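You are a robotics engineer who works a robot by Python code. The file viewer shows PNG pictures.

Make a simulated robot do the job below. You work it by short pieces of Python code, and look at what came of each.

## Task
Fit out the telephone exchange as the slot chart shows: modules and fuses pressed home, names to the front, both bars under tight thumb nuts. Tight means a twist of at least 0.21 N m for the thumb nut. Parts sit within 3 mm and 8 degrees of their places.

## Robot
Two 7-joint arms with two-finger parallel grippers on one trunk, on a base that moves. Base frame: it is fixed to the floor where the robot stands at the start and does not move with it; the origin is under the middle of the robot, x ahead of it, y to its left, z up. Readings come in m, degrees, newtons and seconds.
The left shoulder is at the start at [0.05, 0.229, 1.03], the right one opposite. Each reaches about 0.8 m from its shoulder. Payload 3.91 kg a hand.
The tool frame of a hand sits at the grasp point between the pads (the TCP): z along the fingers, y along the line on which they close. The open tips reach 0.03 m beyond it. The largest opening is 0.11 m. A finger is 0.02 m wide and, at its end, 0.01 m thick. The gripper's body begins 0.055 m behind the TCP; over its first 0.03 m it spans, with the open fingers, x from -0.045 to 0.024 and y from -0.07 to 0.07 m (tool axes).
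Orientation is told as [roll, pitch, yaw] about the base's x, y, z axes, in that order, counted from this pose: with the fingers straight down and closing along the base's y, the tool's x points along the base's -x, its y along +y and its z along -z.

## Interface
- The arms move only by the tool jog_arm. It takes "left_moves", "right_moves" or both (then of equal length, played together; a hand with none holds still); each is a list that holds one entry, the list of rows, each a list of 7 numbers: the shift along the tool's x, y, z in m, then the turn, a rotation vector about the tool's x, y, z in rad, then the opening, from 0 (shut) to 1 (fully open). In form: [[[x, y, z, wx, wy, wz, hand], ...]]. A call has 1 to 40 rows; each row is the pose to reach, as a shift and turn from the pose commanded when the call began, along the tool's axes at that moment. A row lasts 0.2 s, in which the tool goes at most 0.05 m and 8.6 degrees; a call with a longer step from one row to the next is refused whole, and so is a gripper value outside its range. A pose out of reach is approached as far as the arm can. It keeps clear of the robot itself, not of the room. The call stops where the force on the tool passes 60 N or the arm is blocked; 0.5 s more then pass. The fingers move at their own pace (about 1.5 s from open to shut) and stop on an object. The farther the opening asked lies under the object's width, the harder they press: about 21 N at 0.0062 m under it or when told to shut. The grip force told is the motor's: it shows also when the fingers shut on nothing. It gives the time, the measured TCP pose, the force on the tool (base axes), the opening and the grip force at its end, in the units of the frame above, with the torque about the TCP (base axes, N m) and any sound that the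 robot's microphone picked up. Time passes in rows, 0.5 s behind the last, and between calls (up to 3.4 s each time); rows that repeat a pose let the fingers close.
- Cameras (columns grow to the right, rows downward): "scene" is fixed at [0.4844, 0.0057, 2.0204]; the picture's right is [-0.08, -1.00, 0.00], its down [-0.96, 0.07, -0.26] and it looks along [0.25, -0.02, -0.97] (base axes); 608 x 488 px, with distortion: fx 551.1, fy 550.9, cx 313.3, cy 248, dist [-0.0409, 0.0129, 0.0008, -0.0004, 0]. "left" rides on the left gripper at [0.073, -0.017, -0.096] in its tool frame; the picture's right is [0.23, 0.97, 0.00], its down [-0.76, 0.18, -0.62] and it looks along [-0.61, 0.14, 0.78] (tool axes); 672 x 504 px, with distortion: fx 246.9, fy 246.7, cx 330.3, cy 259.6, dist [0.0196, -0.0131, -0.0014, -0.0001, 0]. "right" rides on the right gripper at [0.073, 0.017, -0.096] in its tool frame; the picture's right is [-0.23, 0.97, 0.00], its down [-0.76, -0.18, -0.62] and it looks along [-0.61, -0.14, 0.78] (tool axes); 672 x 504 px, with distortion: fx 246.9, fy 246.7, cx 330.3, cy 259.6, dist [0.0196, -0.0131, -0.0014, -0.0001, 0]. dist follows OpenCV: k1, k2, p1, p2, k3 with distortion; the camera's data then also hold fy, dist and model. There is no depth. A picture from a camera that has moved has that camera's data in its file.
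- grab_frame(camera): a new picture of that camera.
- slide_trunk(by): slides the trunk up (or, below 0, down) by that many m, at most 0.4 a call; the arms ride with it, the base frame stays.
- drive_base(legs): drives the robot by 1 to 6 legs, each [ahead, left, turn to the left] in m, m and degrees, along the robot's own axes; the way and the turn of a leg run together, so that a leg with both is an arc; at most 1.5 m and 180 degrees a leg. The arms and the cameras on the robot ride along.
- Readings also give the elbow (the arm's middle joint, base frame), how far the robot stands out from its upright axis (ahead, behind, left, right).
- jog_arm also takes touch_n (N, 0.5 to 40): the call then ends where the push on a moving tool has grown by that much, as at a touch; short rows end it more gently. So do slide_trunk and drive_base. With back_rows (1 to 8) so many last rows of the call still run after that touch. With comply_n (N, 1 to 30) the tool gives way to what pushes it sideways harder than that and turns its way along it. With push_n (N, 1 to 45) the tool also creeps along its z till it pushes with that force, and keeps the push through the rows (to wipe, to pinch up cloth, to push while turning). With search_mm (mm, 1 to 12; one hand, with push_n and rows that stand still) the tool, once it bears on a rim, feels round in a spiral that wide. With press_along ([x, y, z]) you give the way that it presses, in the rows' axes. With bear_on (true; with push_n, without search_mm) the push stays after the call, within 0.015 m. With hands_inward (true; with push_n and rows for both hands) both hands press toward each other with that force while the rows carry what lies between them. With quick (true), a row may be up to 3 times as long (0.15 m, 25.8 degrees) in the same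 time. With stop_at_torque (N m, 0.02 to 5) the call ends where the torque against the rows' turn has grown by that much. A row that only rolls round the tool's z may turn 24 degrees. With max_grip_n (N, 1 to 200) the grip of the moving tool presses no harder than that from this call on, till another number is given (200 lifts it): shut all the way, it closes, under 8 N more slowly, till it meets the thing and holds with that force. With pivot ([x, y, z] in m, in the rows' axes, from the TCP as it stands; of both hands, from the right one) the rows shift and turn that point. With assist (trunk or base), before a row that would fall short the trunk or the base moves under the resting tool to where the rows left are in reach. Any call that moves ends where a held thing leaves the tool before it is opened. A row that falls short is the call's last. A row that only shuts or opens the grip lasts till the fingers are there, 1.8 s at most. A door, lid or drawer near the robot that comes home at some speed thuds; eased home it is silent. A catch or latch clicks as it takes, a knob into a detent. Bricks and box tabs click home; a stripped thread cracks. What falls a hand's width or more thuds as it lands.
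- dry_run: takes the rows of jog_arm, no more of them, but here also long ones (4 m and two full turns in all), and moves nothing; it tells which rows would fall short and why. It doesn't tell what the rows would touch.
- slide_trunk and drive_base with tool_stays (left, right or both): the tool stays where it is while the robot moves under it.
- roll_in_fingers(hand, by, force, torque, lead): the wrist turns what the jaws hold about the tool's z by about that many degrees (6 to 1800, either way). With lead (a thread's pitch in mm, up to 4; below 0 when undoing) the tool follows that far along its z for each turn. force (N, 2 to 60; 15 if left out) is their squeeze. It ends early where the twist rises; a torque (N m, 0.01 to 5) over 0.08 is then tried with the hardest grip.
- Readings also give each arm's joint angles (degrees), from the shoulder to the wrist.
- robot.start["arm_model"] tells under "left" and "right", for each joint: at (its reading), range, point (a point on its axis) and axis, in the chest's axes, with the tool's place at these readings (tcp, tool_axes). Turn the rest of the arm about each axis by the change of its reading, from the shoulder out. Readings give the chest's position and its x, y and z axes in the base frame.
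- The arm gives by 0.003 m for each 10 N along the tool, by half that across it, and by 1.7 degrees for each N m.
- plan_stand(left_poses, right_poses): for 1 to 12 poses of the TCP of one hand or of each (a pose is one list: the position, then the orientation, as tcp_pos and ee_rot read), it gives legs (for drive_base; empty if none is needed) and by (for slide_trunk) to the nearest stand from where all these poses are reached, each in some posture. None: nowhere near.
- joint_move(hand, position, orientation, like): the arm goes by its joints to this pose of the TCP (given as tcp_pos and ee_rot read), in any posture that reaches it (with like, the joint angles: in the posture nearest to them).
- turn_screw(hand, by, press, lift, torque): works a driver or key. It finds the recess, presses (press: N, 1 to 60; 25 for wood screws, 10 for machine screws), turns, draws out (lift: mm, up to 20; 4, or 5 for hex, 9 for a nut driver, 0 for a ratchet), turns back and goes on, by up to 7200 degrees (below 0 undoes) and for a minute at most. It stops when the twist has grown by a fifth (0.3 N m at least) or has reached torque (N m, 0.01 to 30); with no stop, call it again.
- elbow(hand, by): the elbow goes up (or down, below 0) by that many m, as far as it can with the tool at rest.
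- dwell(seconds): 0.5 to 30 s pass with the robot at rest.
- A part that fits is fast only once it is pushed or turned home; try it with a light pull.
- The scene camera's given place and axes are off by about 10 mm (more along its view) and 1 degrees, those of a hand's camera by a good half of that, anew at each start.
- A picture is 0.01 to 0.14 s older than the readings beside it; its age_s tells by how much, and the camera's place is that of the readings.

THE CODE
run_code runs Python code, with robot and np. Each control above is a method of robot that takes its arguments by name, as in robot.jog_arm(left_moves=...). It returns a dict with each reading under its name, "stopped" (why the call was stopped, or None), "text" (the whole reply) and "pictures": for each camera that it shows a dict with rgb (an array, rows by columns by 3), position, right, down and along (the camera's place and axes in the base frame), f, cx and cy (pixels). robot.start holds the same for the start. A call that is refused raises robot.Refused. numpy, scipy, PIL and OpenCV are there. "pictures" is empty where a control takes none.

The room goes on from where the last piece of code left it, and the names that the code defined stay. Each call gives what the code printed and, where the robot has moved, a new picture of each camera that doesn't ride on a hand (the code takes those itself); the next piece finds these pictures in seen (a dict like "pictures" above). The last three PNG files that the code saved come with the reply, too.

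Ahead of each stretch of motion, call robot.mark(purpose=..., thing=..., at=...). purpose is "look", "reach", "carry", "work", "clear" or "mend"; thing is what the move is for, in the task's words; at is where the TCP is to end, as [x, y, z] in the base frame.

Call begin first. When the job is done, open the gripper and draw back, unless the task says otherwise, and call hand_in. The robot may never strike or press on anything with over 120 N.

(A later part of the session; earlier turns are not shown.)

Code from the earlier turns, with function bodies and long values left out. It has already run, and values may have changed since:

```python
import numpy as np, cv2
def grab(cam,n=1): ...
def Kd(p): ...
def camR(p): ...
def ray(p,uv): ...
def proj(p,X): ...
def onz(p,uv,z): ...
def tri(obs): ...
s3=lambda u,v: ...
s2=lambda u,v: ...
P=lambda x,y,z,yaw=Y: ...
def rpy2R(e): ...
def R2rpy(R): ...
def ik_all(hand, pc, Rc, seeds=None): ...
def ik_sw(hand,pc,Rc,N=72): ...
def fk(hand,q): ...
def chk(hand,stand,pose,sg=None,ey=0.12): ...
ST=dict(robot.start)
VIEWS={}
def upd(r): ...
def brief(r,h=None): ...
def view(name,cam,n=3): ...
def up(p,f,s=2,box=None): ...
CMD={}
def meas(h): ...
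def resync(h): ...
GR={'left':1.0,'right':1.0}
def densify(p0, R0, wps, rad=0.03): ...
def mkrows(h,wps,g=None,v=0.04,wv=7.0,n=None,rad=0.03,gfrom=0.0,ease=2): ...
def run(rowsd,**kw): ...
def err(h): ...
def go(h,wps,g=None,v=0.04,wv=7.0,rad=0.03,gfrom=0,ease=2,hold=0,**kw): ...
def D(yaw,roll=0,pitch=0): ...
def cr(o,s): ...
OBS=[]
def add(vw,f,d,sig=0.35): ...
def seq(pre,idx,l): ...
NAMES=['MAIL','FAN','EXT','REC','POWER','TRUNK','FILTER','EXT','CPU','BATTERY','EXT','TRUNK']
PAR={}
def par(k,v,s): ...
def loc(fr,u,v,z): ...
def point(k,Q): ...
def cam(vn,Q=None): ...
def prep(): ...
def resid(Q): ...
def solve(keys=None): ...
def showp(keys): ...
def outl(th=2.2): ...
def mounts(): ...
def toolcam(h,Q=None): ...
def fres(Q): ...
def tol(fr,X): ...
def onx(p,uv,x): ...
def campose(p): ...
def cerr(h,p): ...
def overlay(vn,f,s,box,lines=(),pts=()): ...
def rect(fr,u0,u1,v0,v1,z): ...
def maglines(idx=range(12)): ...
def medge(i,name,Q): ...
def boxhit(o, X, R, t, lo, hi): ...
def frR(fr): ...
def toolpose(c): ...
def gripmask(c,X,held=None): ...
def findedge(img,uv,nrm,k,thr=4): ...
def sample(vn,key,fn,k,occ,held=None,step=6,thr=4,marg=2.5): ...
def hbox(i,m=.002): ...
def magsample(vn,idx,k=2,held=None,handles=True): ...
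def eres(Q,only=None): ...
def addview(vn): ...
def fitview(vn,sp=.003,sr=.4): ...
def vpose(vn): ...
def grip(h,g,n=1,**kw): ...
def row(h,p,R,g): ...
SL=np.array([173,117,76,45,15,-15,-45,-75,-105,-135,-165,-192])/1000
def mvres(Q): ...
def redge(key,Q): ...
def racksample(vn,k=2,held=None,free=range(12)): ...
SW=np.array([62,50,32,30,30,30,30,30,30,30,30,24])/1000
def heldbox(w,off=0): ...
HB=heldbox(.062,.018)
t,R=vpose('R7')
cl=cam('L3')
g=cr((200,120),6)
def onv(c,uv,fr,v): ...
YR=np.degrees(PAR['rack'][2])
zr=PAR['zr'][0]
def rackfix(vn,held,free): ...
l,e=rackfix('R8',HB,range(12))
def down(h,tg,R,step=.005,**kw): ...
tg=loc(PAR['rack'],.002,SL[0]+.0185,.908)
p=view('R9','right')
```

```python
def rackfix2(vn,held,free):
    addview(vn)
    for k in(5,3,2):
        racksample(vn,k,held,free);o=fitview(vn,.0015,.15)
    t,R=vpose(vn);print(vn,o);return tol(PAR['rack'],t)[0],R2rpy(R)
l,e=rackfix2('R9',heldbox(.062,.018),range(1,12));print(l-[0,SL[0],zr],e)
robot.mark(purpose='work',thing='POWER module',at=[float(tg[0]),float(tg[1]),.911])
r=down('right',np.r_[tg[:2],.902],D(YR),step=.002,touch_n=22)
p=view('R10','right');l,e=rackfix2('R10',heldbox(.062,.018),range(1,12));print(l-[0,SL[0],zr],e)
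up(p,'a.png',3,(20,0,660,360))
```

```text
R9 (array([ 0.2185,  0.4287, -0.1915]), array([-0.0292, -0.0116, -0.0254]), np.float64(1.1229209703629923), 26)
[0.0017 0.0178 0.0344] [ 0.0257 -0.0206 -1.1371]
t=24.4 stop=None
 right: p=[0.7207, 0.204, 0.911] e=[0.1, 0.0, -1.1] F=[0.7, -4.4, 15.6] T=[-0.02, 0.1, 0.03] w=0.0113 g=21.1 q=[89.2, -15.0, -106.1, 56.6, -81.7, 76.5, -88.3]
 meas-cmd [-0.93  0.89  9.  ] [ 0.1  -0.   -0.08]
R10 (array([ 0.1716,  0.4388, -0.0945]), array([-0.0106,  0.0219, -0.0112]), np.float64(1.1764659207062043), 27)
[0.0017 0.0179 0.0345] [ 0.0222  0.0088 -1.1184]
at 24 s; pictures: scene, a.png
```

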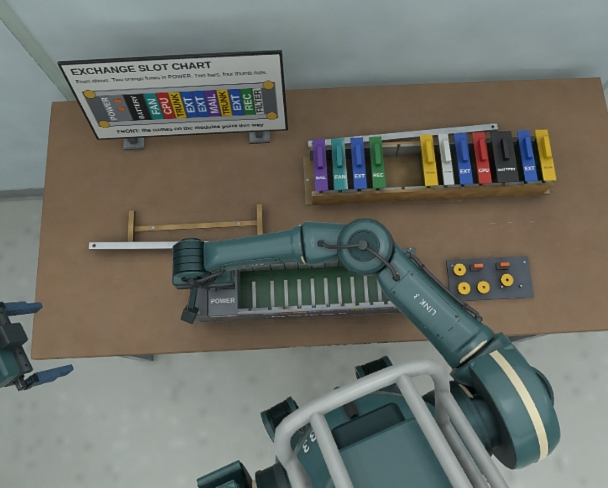

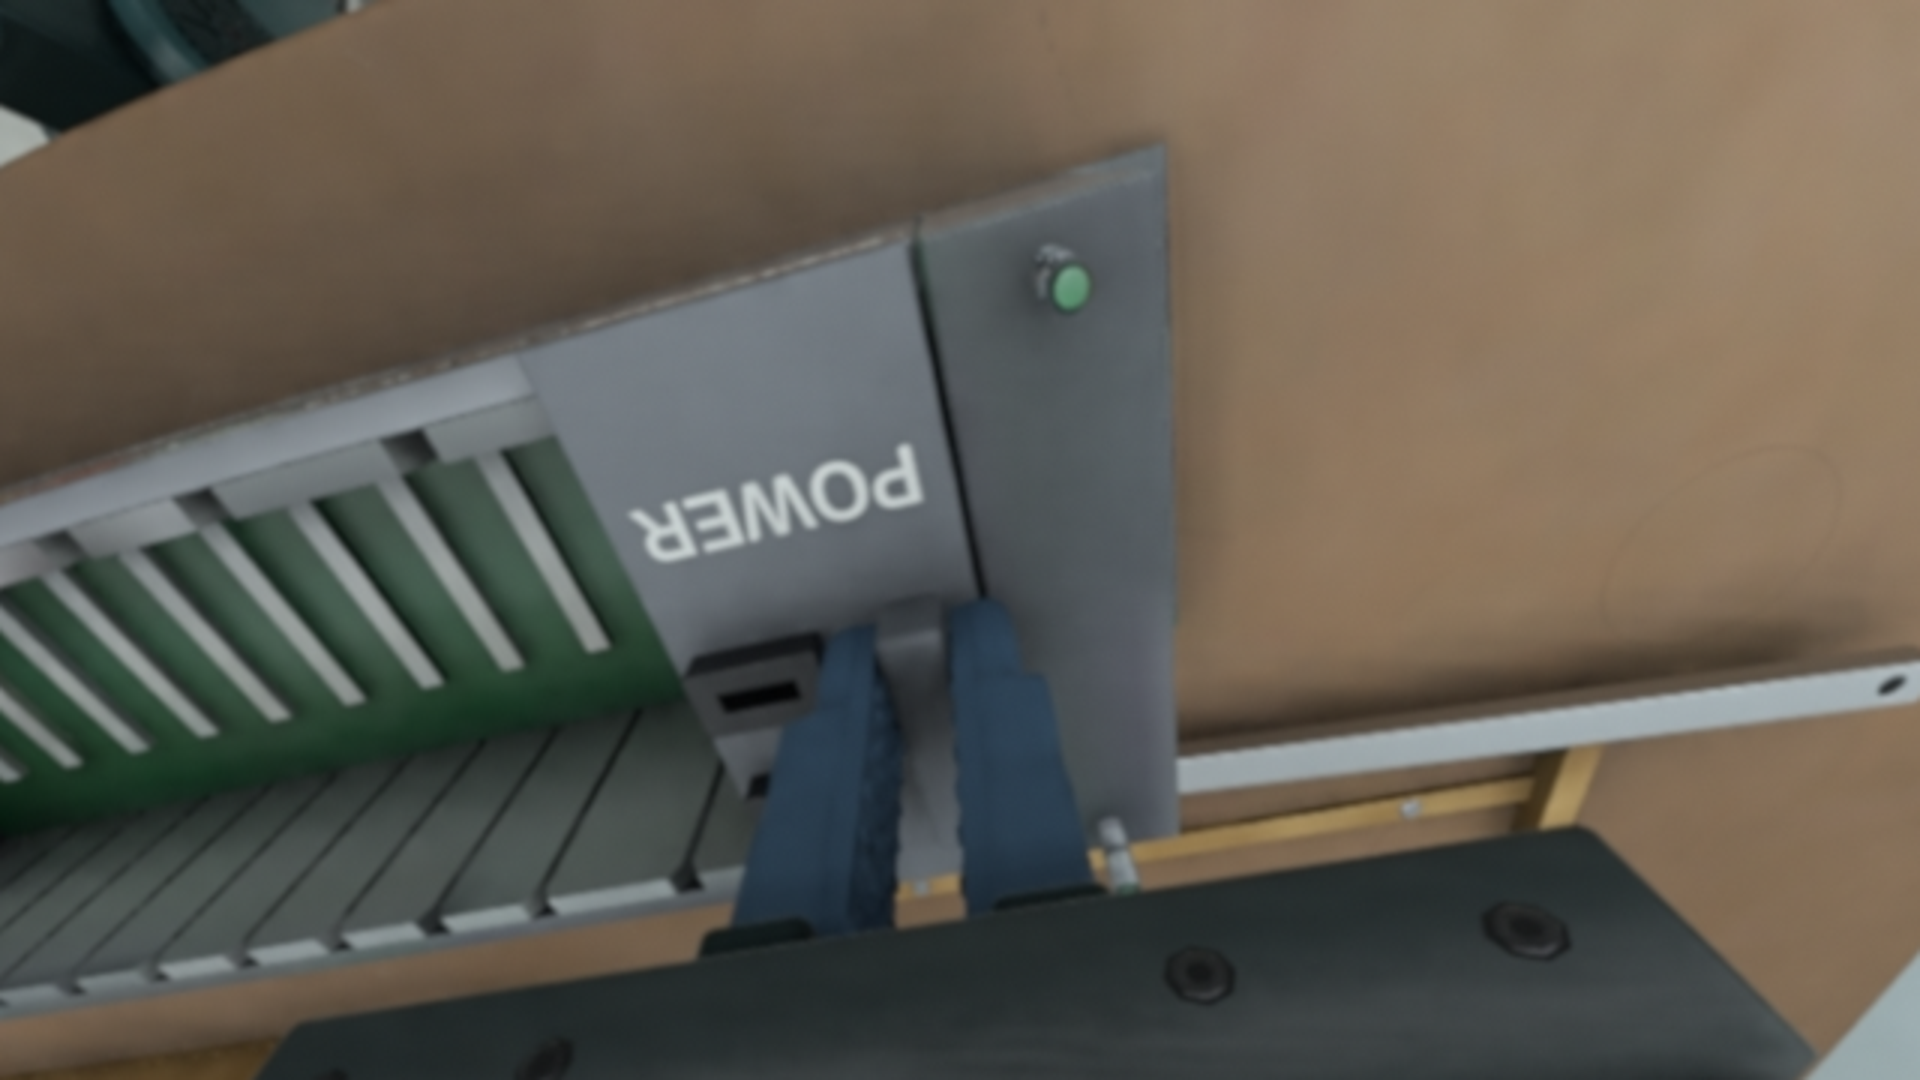

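```python
YM=np.degrees(PAR['mag'][2]);YR=np.degrees(PAR['rack'][2]);zm=PAR['zm'][0];zr=PAR['zr'][0]
INMAG=[i for i in range(12) if i!=4];INRACK=[0];NV=[11]
def nv(h='right'):
    NV[0]+=1;n=h[0].upper()+str(NV[0]);view(n,h);return n
def heard(r):
    for k in r:
        if k not in robot.start and 'joints allow' not in k and not k.startswith('stopped in'): print('  ',k,r[k])
def release(h,unload,g):
    p,R=CMD[h];q=p+[0,0,unload]
    rows=[row(h,q,R,GR[h]),row(h,q,R,g)]
    r=run({h:rows});heard(r);return r
def magfix(vn):
    addview(vn)
    for k in(4,2):
        magsample(vn,INMAG,k);o=fitview(vn,.0015,.12)
    t,R=vpose(vn);return tol(PAR['mag'],t)[0],R2rpy(R),o
def reach_mod(i,unload=.007,grel=.016,dz=0):
    h='right';p,R=CMD[h];q=p+[0,0,unload]
    tg=loc(PAR['mag'],.002,PAR['mv'][i],zm+.033+dz)
    robot.mark(purpose='clear',thing='module just pressed home',at=[float(q[0]),float(q[1]),.96])
    release(h,unload,grel/.11)
    robot.mark(purpose='reach',thing=NAMES[i]+' module',at=tg.tolist())
    rows=mkrows(h,[(np.r_[q[:2],.975],R),(np.r_[tg[:2],.975],D(YM)),(tg,D(YM))],g=.021/.11,gfrom=1.2,v=.04,rad=[.035,.04],ease=4)
    r=run({h:rows});brief(r,h);heard(r)
    vn=nv();l,e,o=magfix(vn);l=l-[0,PAR['mv'][i],zm]
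    print(vn,'at handle',l*1000,e,'fit',o[2:],'true-cmd',(vpose(vn)[0]-CMD[h][0])*1000)
    return r,l,vn
r,l,vn=reach_mod(9)
overlay(vn,'a.png',3,(20,0,660,360),maglines(INMAG))
```

```text
t=30.6 stop=None
 right: p=[0.9737, -0.4534, 0.9072] e=[0.2, -0.1, -1.0] F=[-0.3, -0.5, 1.1] T=[-0.02, 0.01, 0.04] w=0.021 g=0.0 q=[94.9, 67.2, -114.2, 61.6, -78.5, 73.6, -166.6]
R12 at handle [ 0.258   0.454  32.9233] [ 0.1451 -0.1612 -1.2336] fit (np.float64(0.93337446854074), 157) true-cmd [-1.7338  0.4846 -0.0767]
at 31 s; pictures: scene, a.png
```

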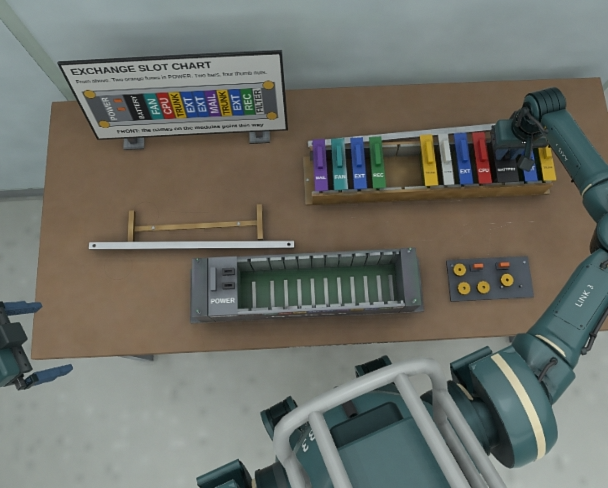

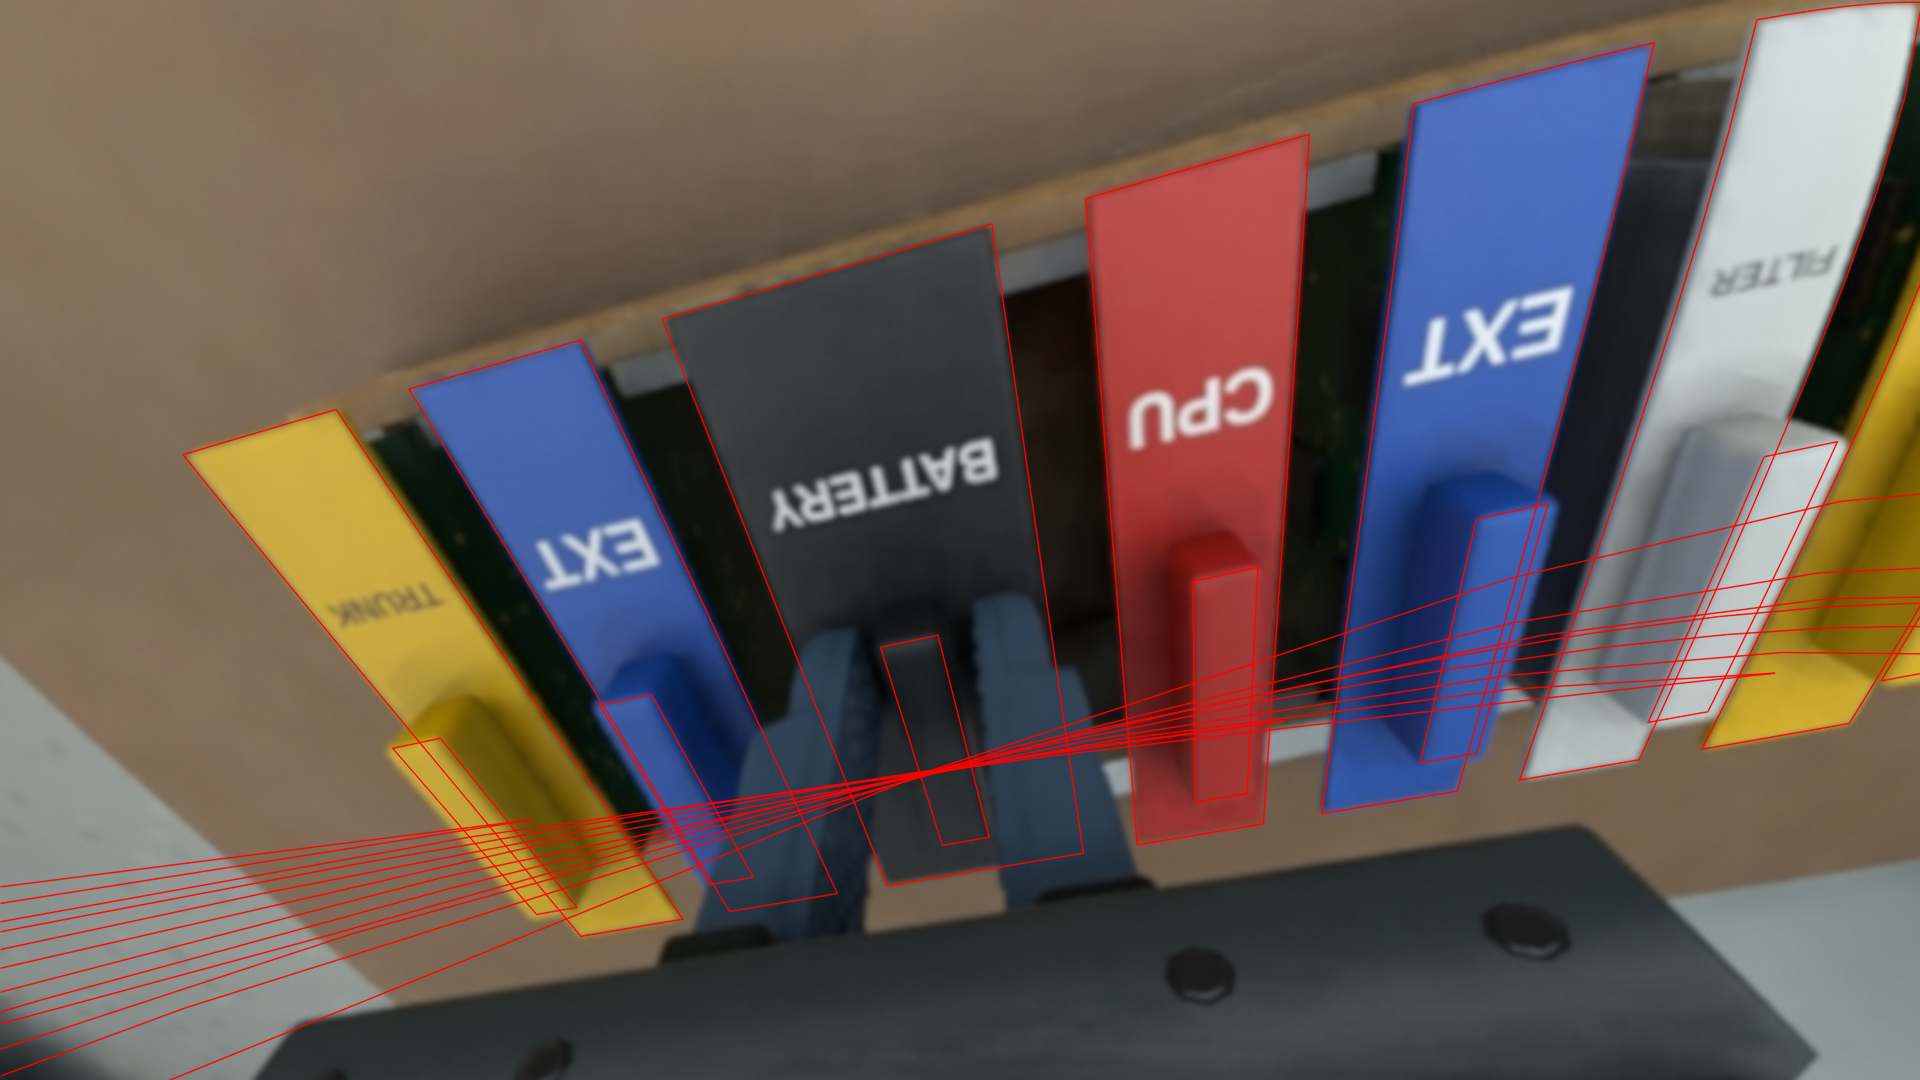

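```python
def pedge(key,Q):
    z=Q['zr'][0]+.0027;S=Q['slot'];j=key[1];l=.0622
    if key[0]=='pF': E=((-l,S[j]-SW[j]/2+.001,z),(-l,S[j]+SW[j]/2-.001,z))
    elif key[0]=='pB': E=((l,S[j]-SW[j]/2+.001,z),(l,S[j]+SW[j]/2-.001,z))
    elif key[0]=='pR': E=((-.045,S[j]-SW[j]/2+key[2],z),(.045,S[j]-SW[j]/2+key[2],z))
    return loc(Q['rack'],*E[0]),loc(Q['rack'],*E[1])
def platesample(vn,k,held):
    occ=[(*frR(PAR['rack']),[-.015,SL[i]-.009+(.018 if i==0 else 0),.88],[.041,SL[i]+.009+(.018 if i==0 else 0),.899]) for i in INRACK]
    for j in INRACK:
        if j>=2 and j!=5:
            key=('pR',j,0. if j+1 in INRACK else .0005);sample(vn,key,lambda Q,key=key:pedge(key,Q),k,occ,held,step=10)
        if j>=2:
            key=('pF',j);sample(vn,key,lambda Q,key=key:pedge(key,Q),k,occ,held,step=10)
def rackfix(vn,held,sp=.001,sr=.1):
    addview(vn);free=[i for i in range(12) if i not in INRACK]
    for k in(3,2):
        racksample(vn,k,held,free);platesample(vn,k,held);o=fitview(vn,sp,sr)
    t,R=vpose(vn);return tol(PAR['rack'],t)[0],R2rpy(R),o
HELD={}
def carry_mod(i,j,hz=1.002):
    h='right';r=run({h:[[0,0,0,0,0,0,0.]]});print('grip',r['right_width'],r['right_grasp_force'],r['right_force'])
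    assert .009<r['right_width']<.013
    vn=nv();l,e,o=magfix(vn);t,R=vpose(vn)
    # the card's lower middle, in the tool's axes
    Xb=loc(PAR['mag'],PAR['mu'][i],PAR['mv'][i],zm-.083);b=R.T@(Xb-t);Xt=R.T@(loc(PAR['mag'],PAR['mu'][i],PAR['mv'][i],zm)-t)
    print(vn,'held: top',Xt*1000,'bottom',b*1000,e,o[2:]);b[1]=0;Xt[1]=0;HELD.update(b=b,t=Xt,i=i,j=j)
    INMAG.remove(i)
    Rt=D(YR);over=loc(PAR['rack'],.0006,SL[j],0)-Rt@b;over[2]=hz
    robot.mark(purpose='carry',thing=NAMES[i]+' module',at=[float(over[0]),float(over[1]),.912])
    p0=CMD[h][0]
    rows=mkrows(h,[(np.r_[p0[:2],1.048],D(YM)),(np.r_[over[:2],1.048],Rt),(over,Rt)],v=.04,rad=[.065,.032],ease=4)
    tx=robot.dry_run(right_moves=[rows])['text'];assert tx.startswith('every row'),tx
    r=run({h:rows});brief(r,h);heard(r)
    return hovercheck()
def hovercheck():
    h='right';j=HELD['j'];vn=nv();l,e,o=rackfix(vn,heldbox(SW[j]));t,R=vpose(vn)
    d=tol(PAR['rack'],t+R@HELD['b'])[0]-[0,SL[j],zr]
    tm,Rm=meas(h);dm=tol(PAR['rack'],tm+Rm@HELD['b'])[0]-[0,SL[j],zr]
    print(vn,'card bottom off',d*1000,'by reading',dm*1000,e,o[2:],'true-cmd',(t-CMD[h][0])*1000)
    return d,vn
d,vn=carry_mod(9,1)
up(VIEWS[vn],'a.png',3,(20,0,660,360))
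```

```text
grip 0.0116 21.1 [0.7, 0.0, 1.0]
R13 held: top [ 0.4543 -0.3623 32.9655] bottom [  0.6789  -0.6032 115.9649] [ 0.1663 -0.1551 -1.2223] (np.float64(0.9073050623723681), 161)
t=36.5 stop=None
 right: p=[0.7197, 0.1272, 1.0003] e=[0.1, -0.1, -1.0] F=[-0.5, 0.6, -8.2] T=[0.0, 0.0, 0.01] w=0.0116 g=20.6 q=[104.1, 1.8, -103.6, 83.5, -74.3, 78.8, -80.5]
R14 card bottom off [ 0.5431 -2.0224  7.2437] by reading [ 0.94   -1.2269  7.7368] [ 0.0568  0.1024 -1.1647] (np.float64(0.43269224003861567), 75) true-cmd [ 0.112  -2.1419 -2.1955]
at 36 s; pictures: scene, a.png
```

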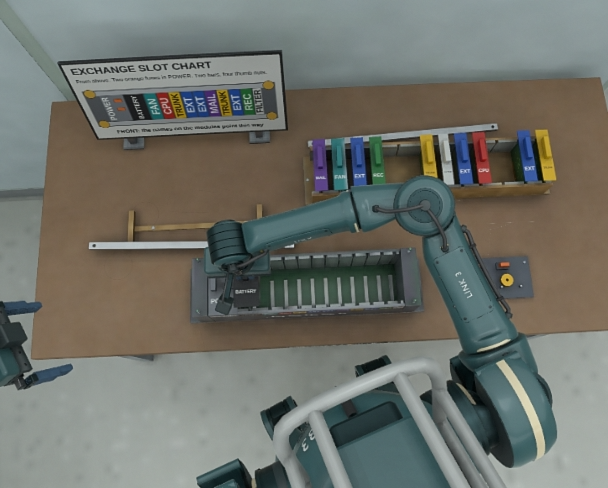

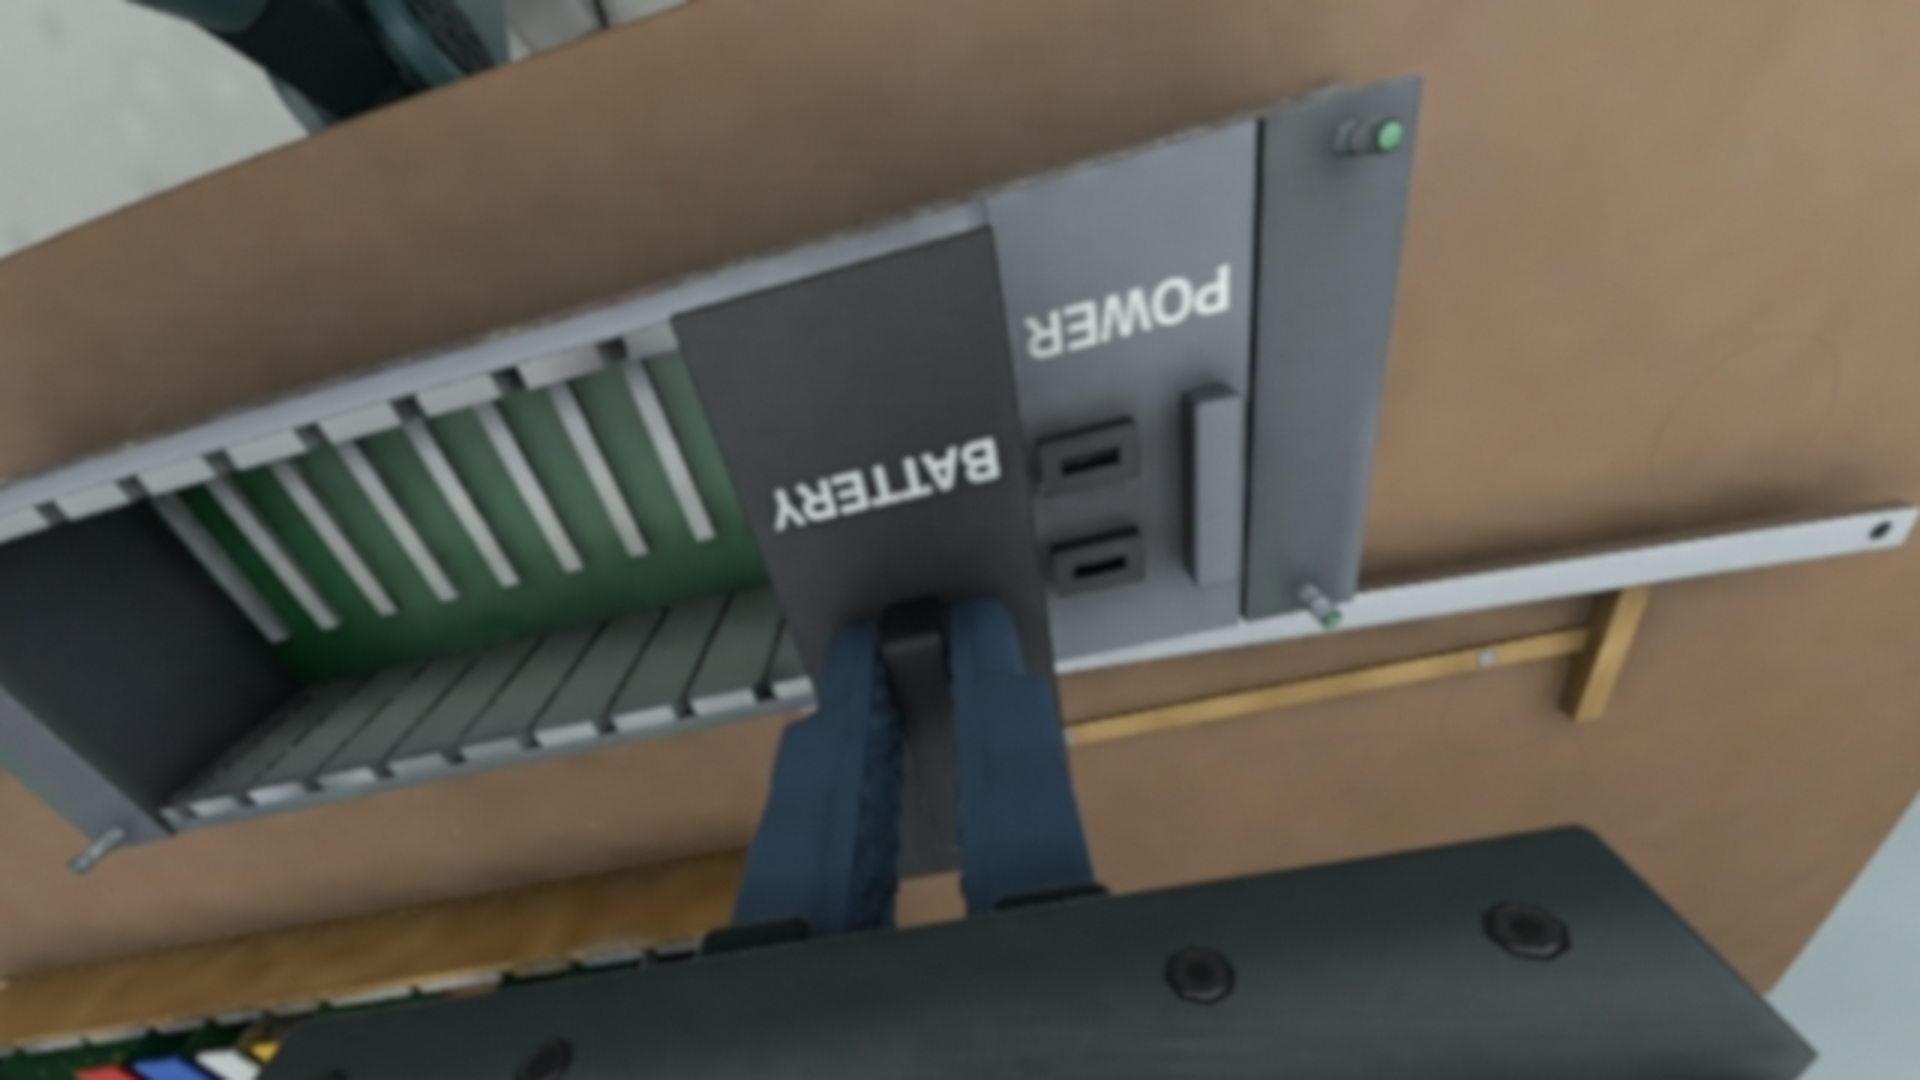

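```python
def insert(d,gain=.55,touch=24,over=.009):
    h='right';j=HELD['j'];p,R=CMD[h];c,s=np.cos(PAR['rack'][2]),np.sin(PAR['rack'][2])
    tg=p-gain*np.array([c*d[0]-s*d[1],s*d[0]+c*d[1],0]);zs=zr+.0027+HELD['t'][2];tg[2]=zs-over
    robot.mark(purpose='work',thing=NAMES[HELD['i']]+' module',at=[float(tg[0]),float(tg[1]),float(zs)])
    r=down(h,tg,R,touch_n=touch)
    vn=nv();l,e,o=rackfix(vn,heldbox(SW[j]));t,R=vpose(vn)
    d=tol(PAR['rack'],t+R@HELD['t'])[0]-[0,SL[j],zr+.0027]
    print(vn,'plate off seat',d*1000,'by reading z',(r['right_tcp_pos'][2]-zs)*1000,o[2:])
    return r,d,vn
r,d,vn=insert(d)
up(VIEWS[vn],'a.png',3,(20,0,660,360))
```

```text
t=40.7 stop=None
 right: p=[0.7188, 0.1298, 0.9128] e=[0.1, -0.2, -1.0] F=[0.1, -4.0, 12.1] T=[-0.18, 0.13, -0.01] w=0.0116 g=20.5 q=[95.8, -0.7, -110.2, 81.1, -80.8, 71.0, -79.8]
 meas-cmd [-0.51  0.05  9.54] [ 0.1  -0.2   0.02]
  heard snap
R15 plate off seat [0.4153 0.389  0.3554] by reading z 0.5370238288853191 (np.float64(0.8988459845226197), 42)
at 41 s; pictures: scene, a.png
```

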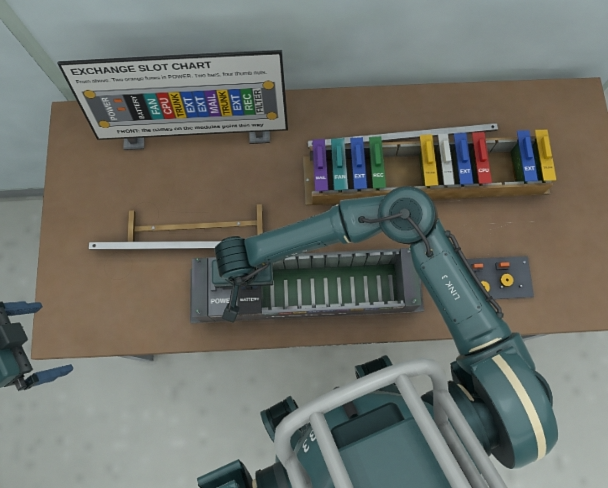

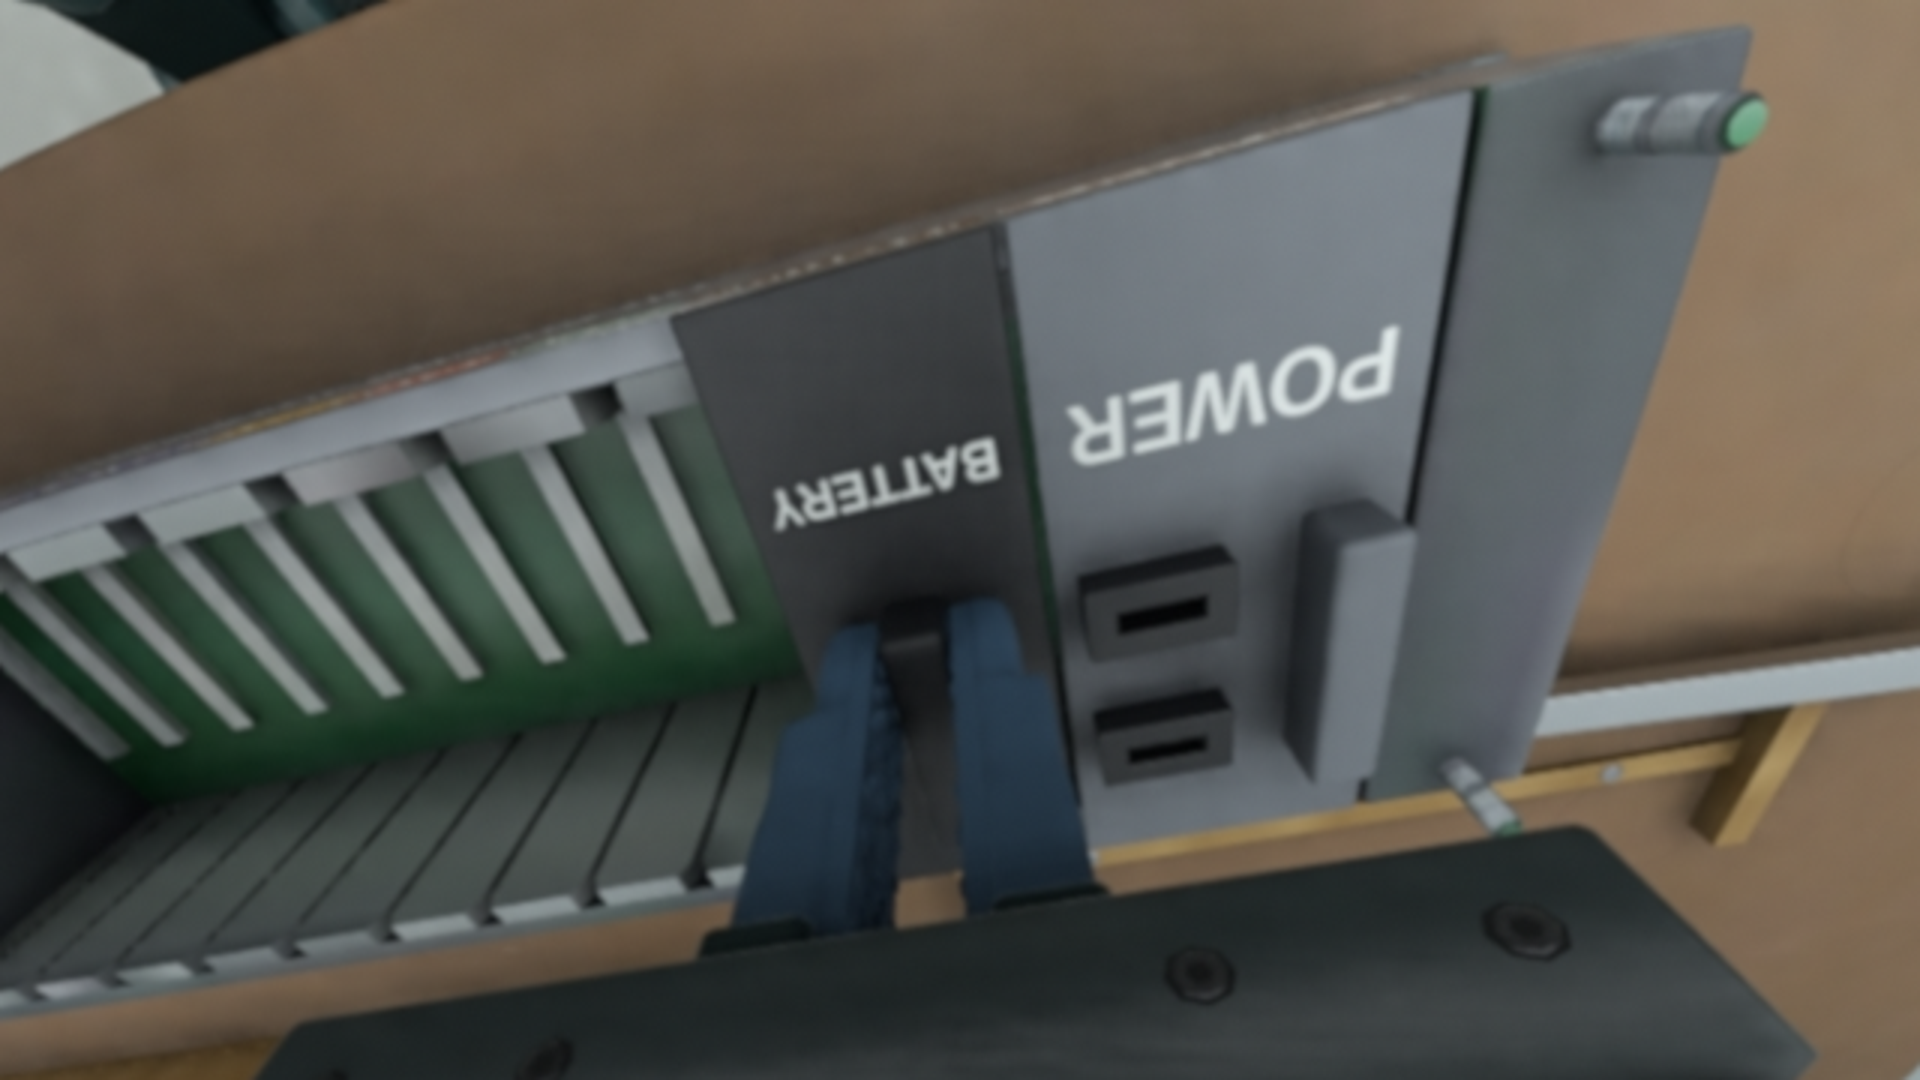

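```python
INRACK.append(1)
def cycle(i,j):
    print('=====',NAMES[i],'-> slot',j+1)
    r,l,vn=reach_mod(i)
    assert not r['stopped'] and abs(l[0]-.001)<.004 and abs(l[1])<.0025 and .029<l[2]<.037,'grasp pose'
    d,vn=carry_mod(i,j)
    assert abs(d[0])<.003 and abs(d[1])<.003 and d[2]>.002,'hover'
    r,d,vn=insert(d)
    up(VIEWS[vn],'a.png',3,(20,0,660,360))
    assert 'snap' in str(r.get('heard')) and abs(d[2])<.0015,'seat'
    INRACK.append(j)
cycle(1,2)
```

```text
===== FAN -> slot 3
t=45.0 stop=None
 right: p=[0.9813, -0.0809, 0.9055] e=[0.1, 0.0, -1.0] F=[-0.1, 0.1, 0.5] T=[0.03, 0.03, 0.0] w=0.0207 g=0.0 q=[90.5, 24.2, -108.9, 54.2, -78.4, 75.1, -130.7]
R16 at handle [ 1.3079 -0.1503 33.0023] [ 0.1735  0.0715 -1.1533] fit (np.float64(1.0337079427762164), 116) true-cmd [-0.6946 -0.1381  0.0023]
grip 0.0117 20.8 [-0.6, 0.2, -1.0]
R17 held: top [ 1.0484 -0.0332 33.0483] bottom [  1.2339   0.019  116.0481] [-0.0361 -0.1281 -1.187 ] (np.float64(1.0820427621049484), 116)
t=49.3 stop=None
 right: p=[0.7186, 0.0855, 1.0022] e=[0.1, 0.0, -1.0] F=[0.3, -0.5, -1.7] T=[-0.01, 0.0, -0.01] w=0.0117 g=20.7 q=[106.5, 8.9, -105.7, 93.6, -74.1, 76.4, -78.5]
R18 card bottom off [-0.4093 -2.7347  9.4345] by reading [-0.1756 -1.94    9.5546] [ 0.0309  0.1155 -1.1277] (np.float64(0.4830002053655706), 70) true-cmd [-0.8251 -2.7857  0.0772]
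t=53.7 stop=None
 right: p=[0.7178, 0.0897, 0.9118] e=[0.1, -0.1, -1.0] F=[-0.5, -4.6, 18.1] T=[-0.16, 0.14, -0.02] w=0.0117 g=21.0 q=[97.3, 6.3, -111.9, 90.9, -82.6, 68.9, -77.2]
 meas-cmd [-1.87  0.57  8.45] [ 0.1  -0.1   0.02]
  heard snap
R19 plate off seat [ 0.6275  0.4621 -0.2115] by reading z -0.5457575006483362 (np.float64(0.8341973318404439), 38)
at 54 s; pictures: scene, a.png
```

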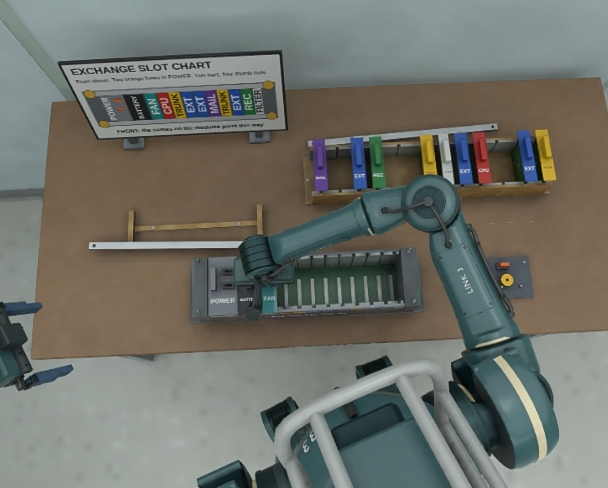

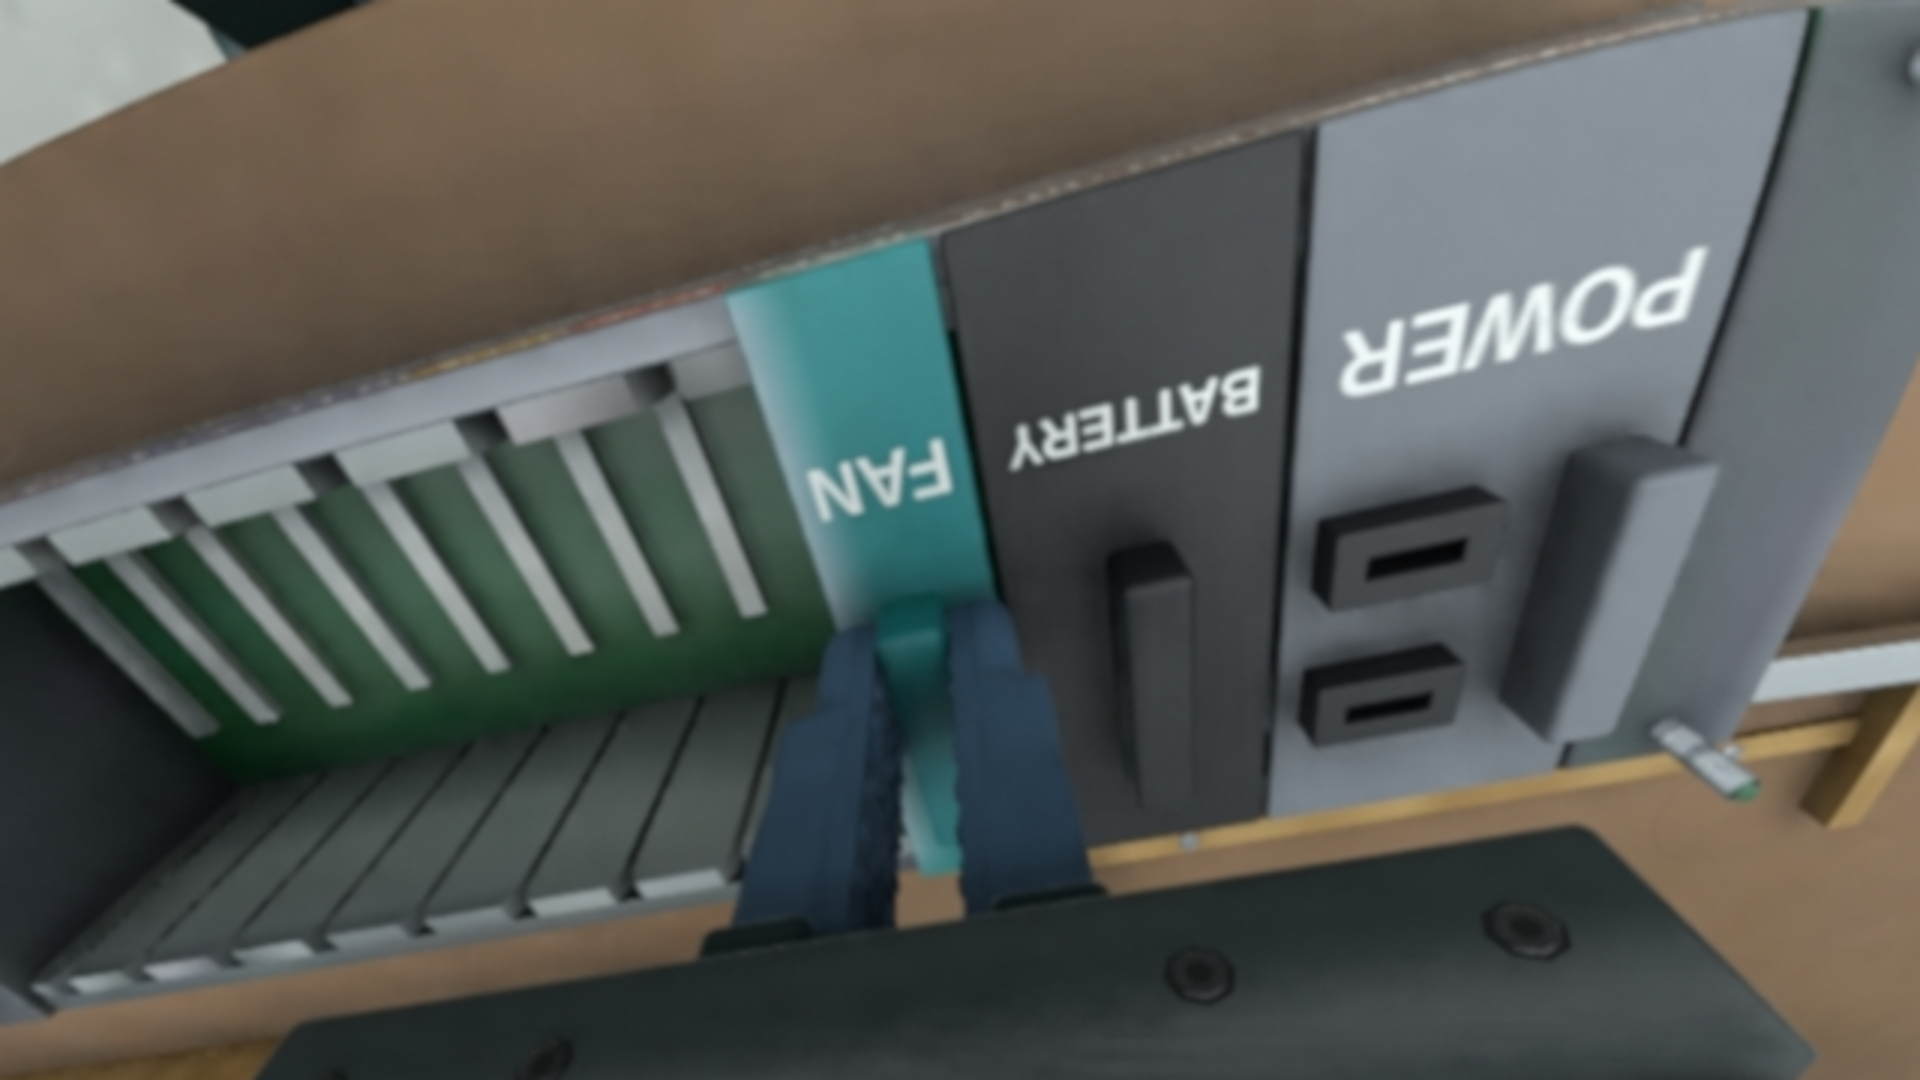

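```python
import inspect
FF=np.array([.0006,.0008])
def carry_mod(i,j,hz=1.002):
    h='right';r=run({h:[[0,0,0,0,0,0,0.]]});print('grip',r['right_width'],r['right_grasp_force'],r['right_force'])
    assert .009<r['right_width']<.013
    vn=nv();l,e,o=magfix(vn);t,R=vpose(vn)
    Xb=loc(PAR['mag'],PAR['mu'][i],PAR['mv'][i],zm-.083);b=R.T@(Xb-t);Xt=R.T@(loc(PAR['mag'],PAR['mu'][i],PAR['mv'][i],zm)-t)
    print(vn,'held: top',Xt*1000,'bottom',b*1000,e,o[2:]);b[1]=0;Xt[1]=0;HELD.update(b=b,t=Xt,i=i,j=j)
    Rt=D(YR);over=loc(PAR['rack'],FF[0],SL[j]+FF[1],0)-Rt@b;over[2]=hz
    robot.mark(purpose='carry',thing=NAMES[i]+' module',at=[float(over[0]),float(over[1]),.912])
    p0=CMD[h][0]
    rows=mkrows(h,[(np.r_[p0[:2],1.048],D(YM)),(np.r_[over[:2],1.048],Rt),(over,Rt)],v=.04,rad=[.065,.032],ease=4)
    tx=robot.dry_run(right_moves=[rows])['text'];assert tx.startswith('every row'),tx
    INMAG.remove(i)
    r=run({h:rows});brief(r,h);heard(r)
    return hovercheck()
_ins=insert
def insert(d,touch=26,over=.009):
    dd=np.sign(d)*np.maximum(0,np.abs(d)-np.array([.0007,.0013,1]))
    return _ins(dd,gain=.8,touch=touch,over=over)
cycle(8,3);cycle(5,4)
```

```text
===== CPU -> slot 4
t=59.1 stop=None
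 right: p=[0.9776, -0.4003, 0.9055] e=[0.0, -0.1, -1.1] F=[0.0, 0.4, 0.0] T=[0.0, 0.01, 0.01] w=0.0205 g=0.1 q=[97.8, 63.0, -118.7, 65.8, -77.4, 71.8, -159.1]
R20 at handle [ 3.1336  1.0647 33.0014] [ 0.0642 -0.0323 -1.1275] fit (np.float64(0.8607209192451614), 159) true-cmd [1.1522 1.0446 0.0014]
grip 0.0114 21.2 [-0.1, 0.7, 0.6]
R21 held: top [ 2.9479 -0.9739 33.0227] bottom [  3.044   -1.1564 116.0225] [ 0.126  -0.0664 -1.1237] (np.float64(1.0146151699512906), 159)
t=61.6 stop=stopped in row 8 (right hand): the held thing left the tool; the commanded pose is now the measured one
 right: p=[0.9497, -0.3529, 1.0482] e=[-0.2, -0.2, -0.9] F=[0.5, -0.1, 0.6] T=[-0.04, 0.0, 0.02] w=0.0002 g=16.6 q=[116.3, 65.0, -115.2, 78.8, -79.5, 90.9, -147.6]
numpy/_core/fromnumeric.py:3860: RuntimeWarning: Mean of empty slice.
  return _methods._mean(a, axis=axis, dtype=dtype,
numpy/_core/_methods.py:144: RuntimeWarning: invalid value encountered in scalar divide
  ret = ret.dtype.type(ret / rcount)
R22 card bottom off [ 239.5411 -406.8487   54.8011] by reading [ 237.2801 -405.7734   55.5709] [-0.1624 -0.2452 -1.0424] (np.float64(nan), 0) true-cmd [ 2.1495 -1.1964 -0.7675]
Traceback (most recent call last):
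  File "code37", line 22, in <module>
    cycle(8,3);cycle(5,4)
    ~~~~~^^^^^
  File "code36", line 8, in cycle
    assert abs(d[0])<.003 and abs(d[1])<.003 and d[2]>.002,'hover'
           ^^^^^^^^^^^^^^^^^^^^^^^^^^^^^^^^^^^^^^^^^^^^^^^
AssertionError: hover
at 62 s; pictures: scene
```

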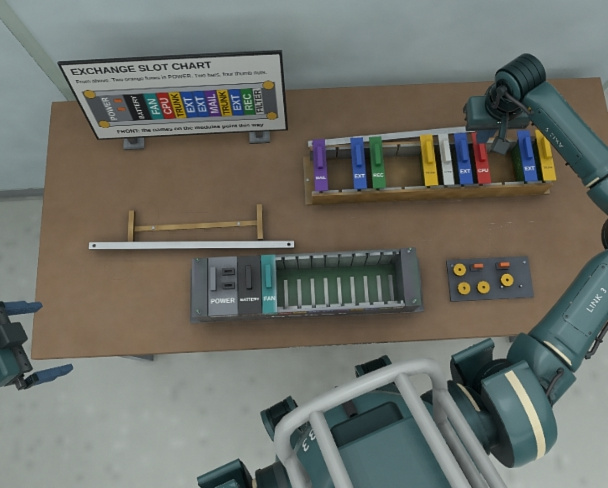

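```python
print(ST['text'])
INMAG.append(8);INMAG.sort()
l,e,o=magfix('R22');print(l,e,o)
overlay('R22','a.png',3,(20,0,660,360),maglines([7,8,10]))
S=grab('scene',4);up(S,'b.png',10,(410,110,570,210));up(VIEWS['R21'],'c.png',3,(20,0,660,360))
```

```text
t: 61.6
left_tcp_pos: [0.6003, 0.451, 1.1188]
left_ee_rot: [0.1, -25.2, -62.1]
left_force: [0.1, 0.7, 0.3]
left_wrist_torque: [0.02, -0.01, 0.0]
left_width: 0.1101
left_grasp_force: 0.2
left_joint angles: [100.5, 77.2, -80.9, 87.9, 115.8, -99.6, -64.5]
left_elbow: [0.2858, 0.4595, 1.1927]
right_tcp_pos: [0.9497, -0.3529, 1.0482]
right_ee_rot: [-0.2, -0.2, -0.9]
right_force: [0.5, -0.1, 0.6]
right_wrist_torque: [-0.04, 0.0, 0.02]
right_width: 0.0002
right_grasp_force: 16.6
right_joint angles: [116.3, 65.0, -115.2, 78.8, -79.5, 90.9, -147.6]
right_elbow: [0.6811, -0.4902, 1.2309]
right joints allow a turn about the tool's z of: [320.0, -20.0]
trunk travel left (down, up): [-0.391, 0.112]
robot x, y, heading: [0.3376, -0.0818, 20.0]
stands out: [0.532, 0.295, 0.58, 0.565]
chest position: [0.3376, -0.0826, 1.1713]
chest axes: [[0.9402, 0.3406, 0.0], [-0.3406, 0.9402, 0.0001], [0.0, -0.0001, 1.0]]
stopped in row 8 (right hand): the held thing left the tool; the commanded pose is now the measured one
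[-0.0244 -0.0543  1.0476] [-0.1472 -0.2374 -1.0796] (array([-1.4771,  0.2248,  0.1949]), array([ 0.0153,  0.0075, -0.0371]), np.float64(0.7816944692335936), 250)
at 62 s; pictures: a.png, b.png, c.png
```

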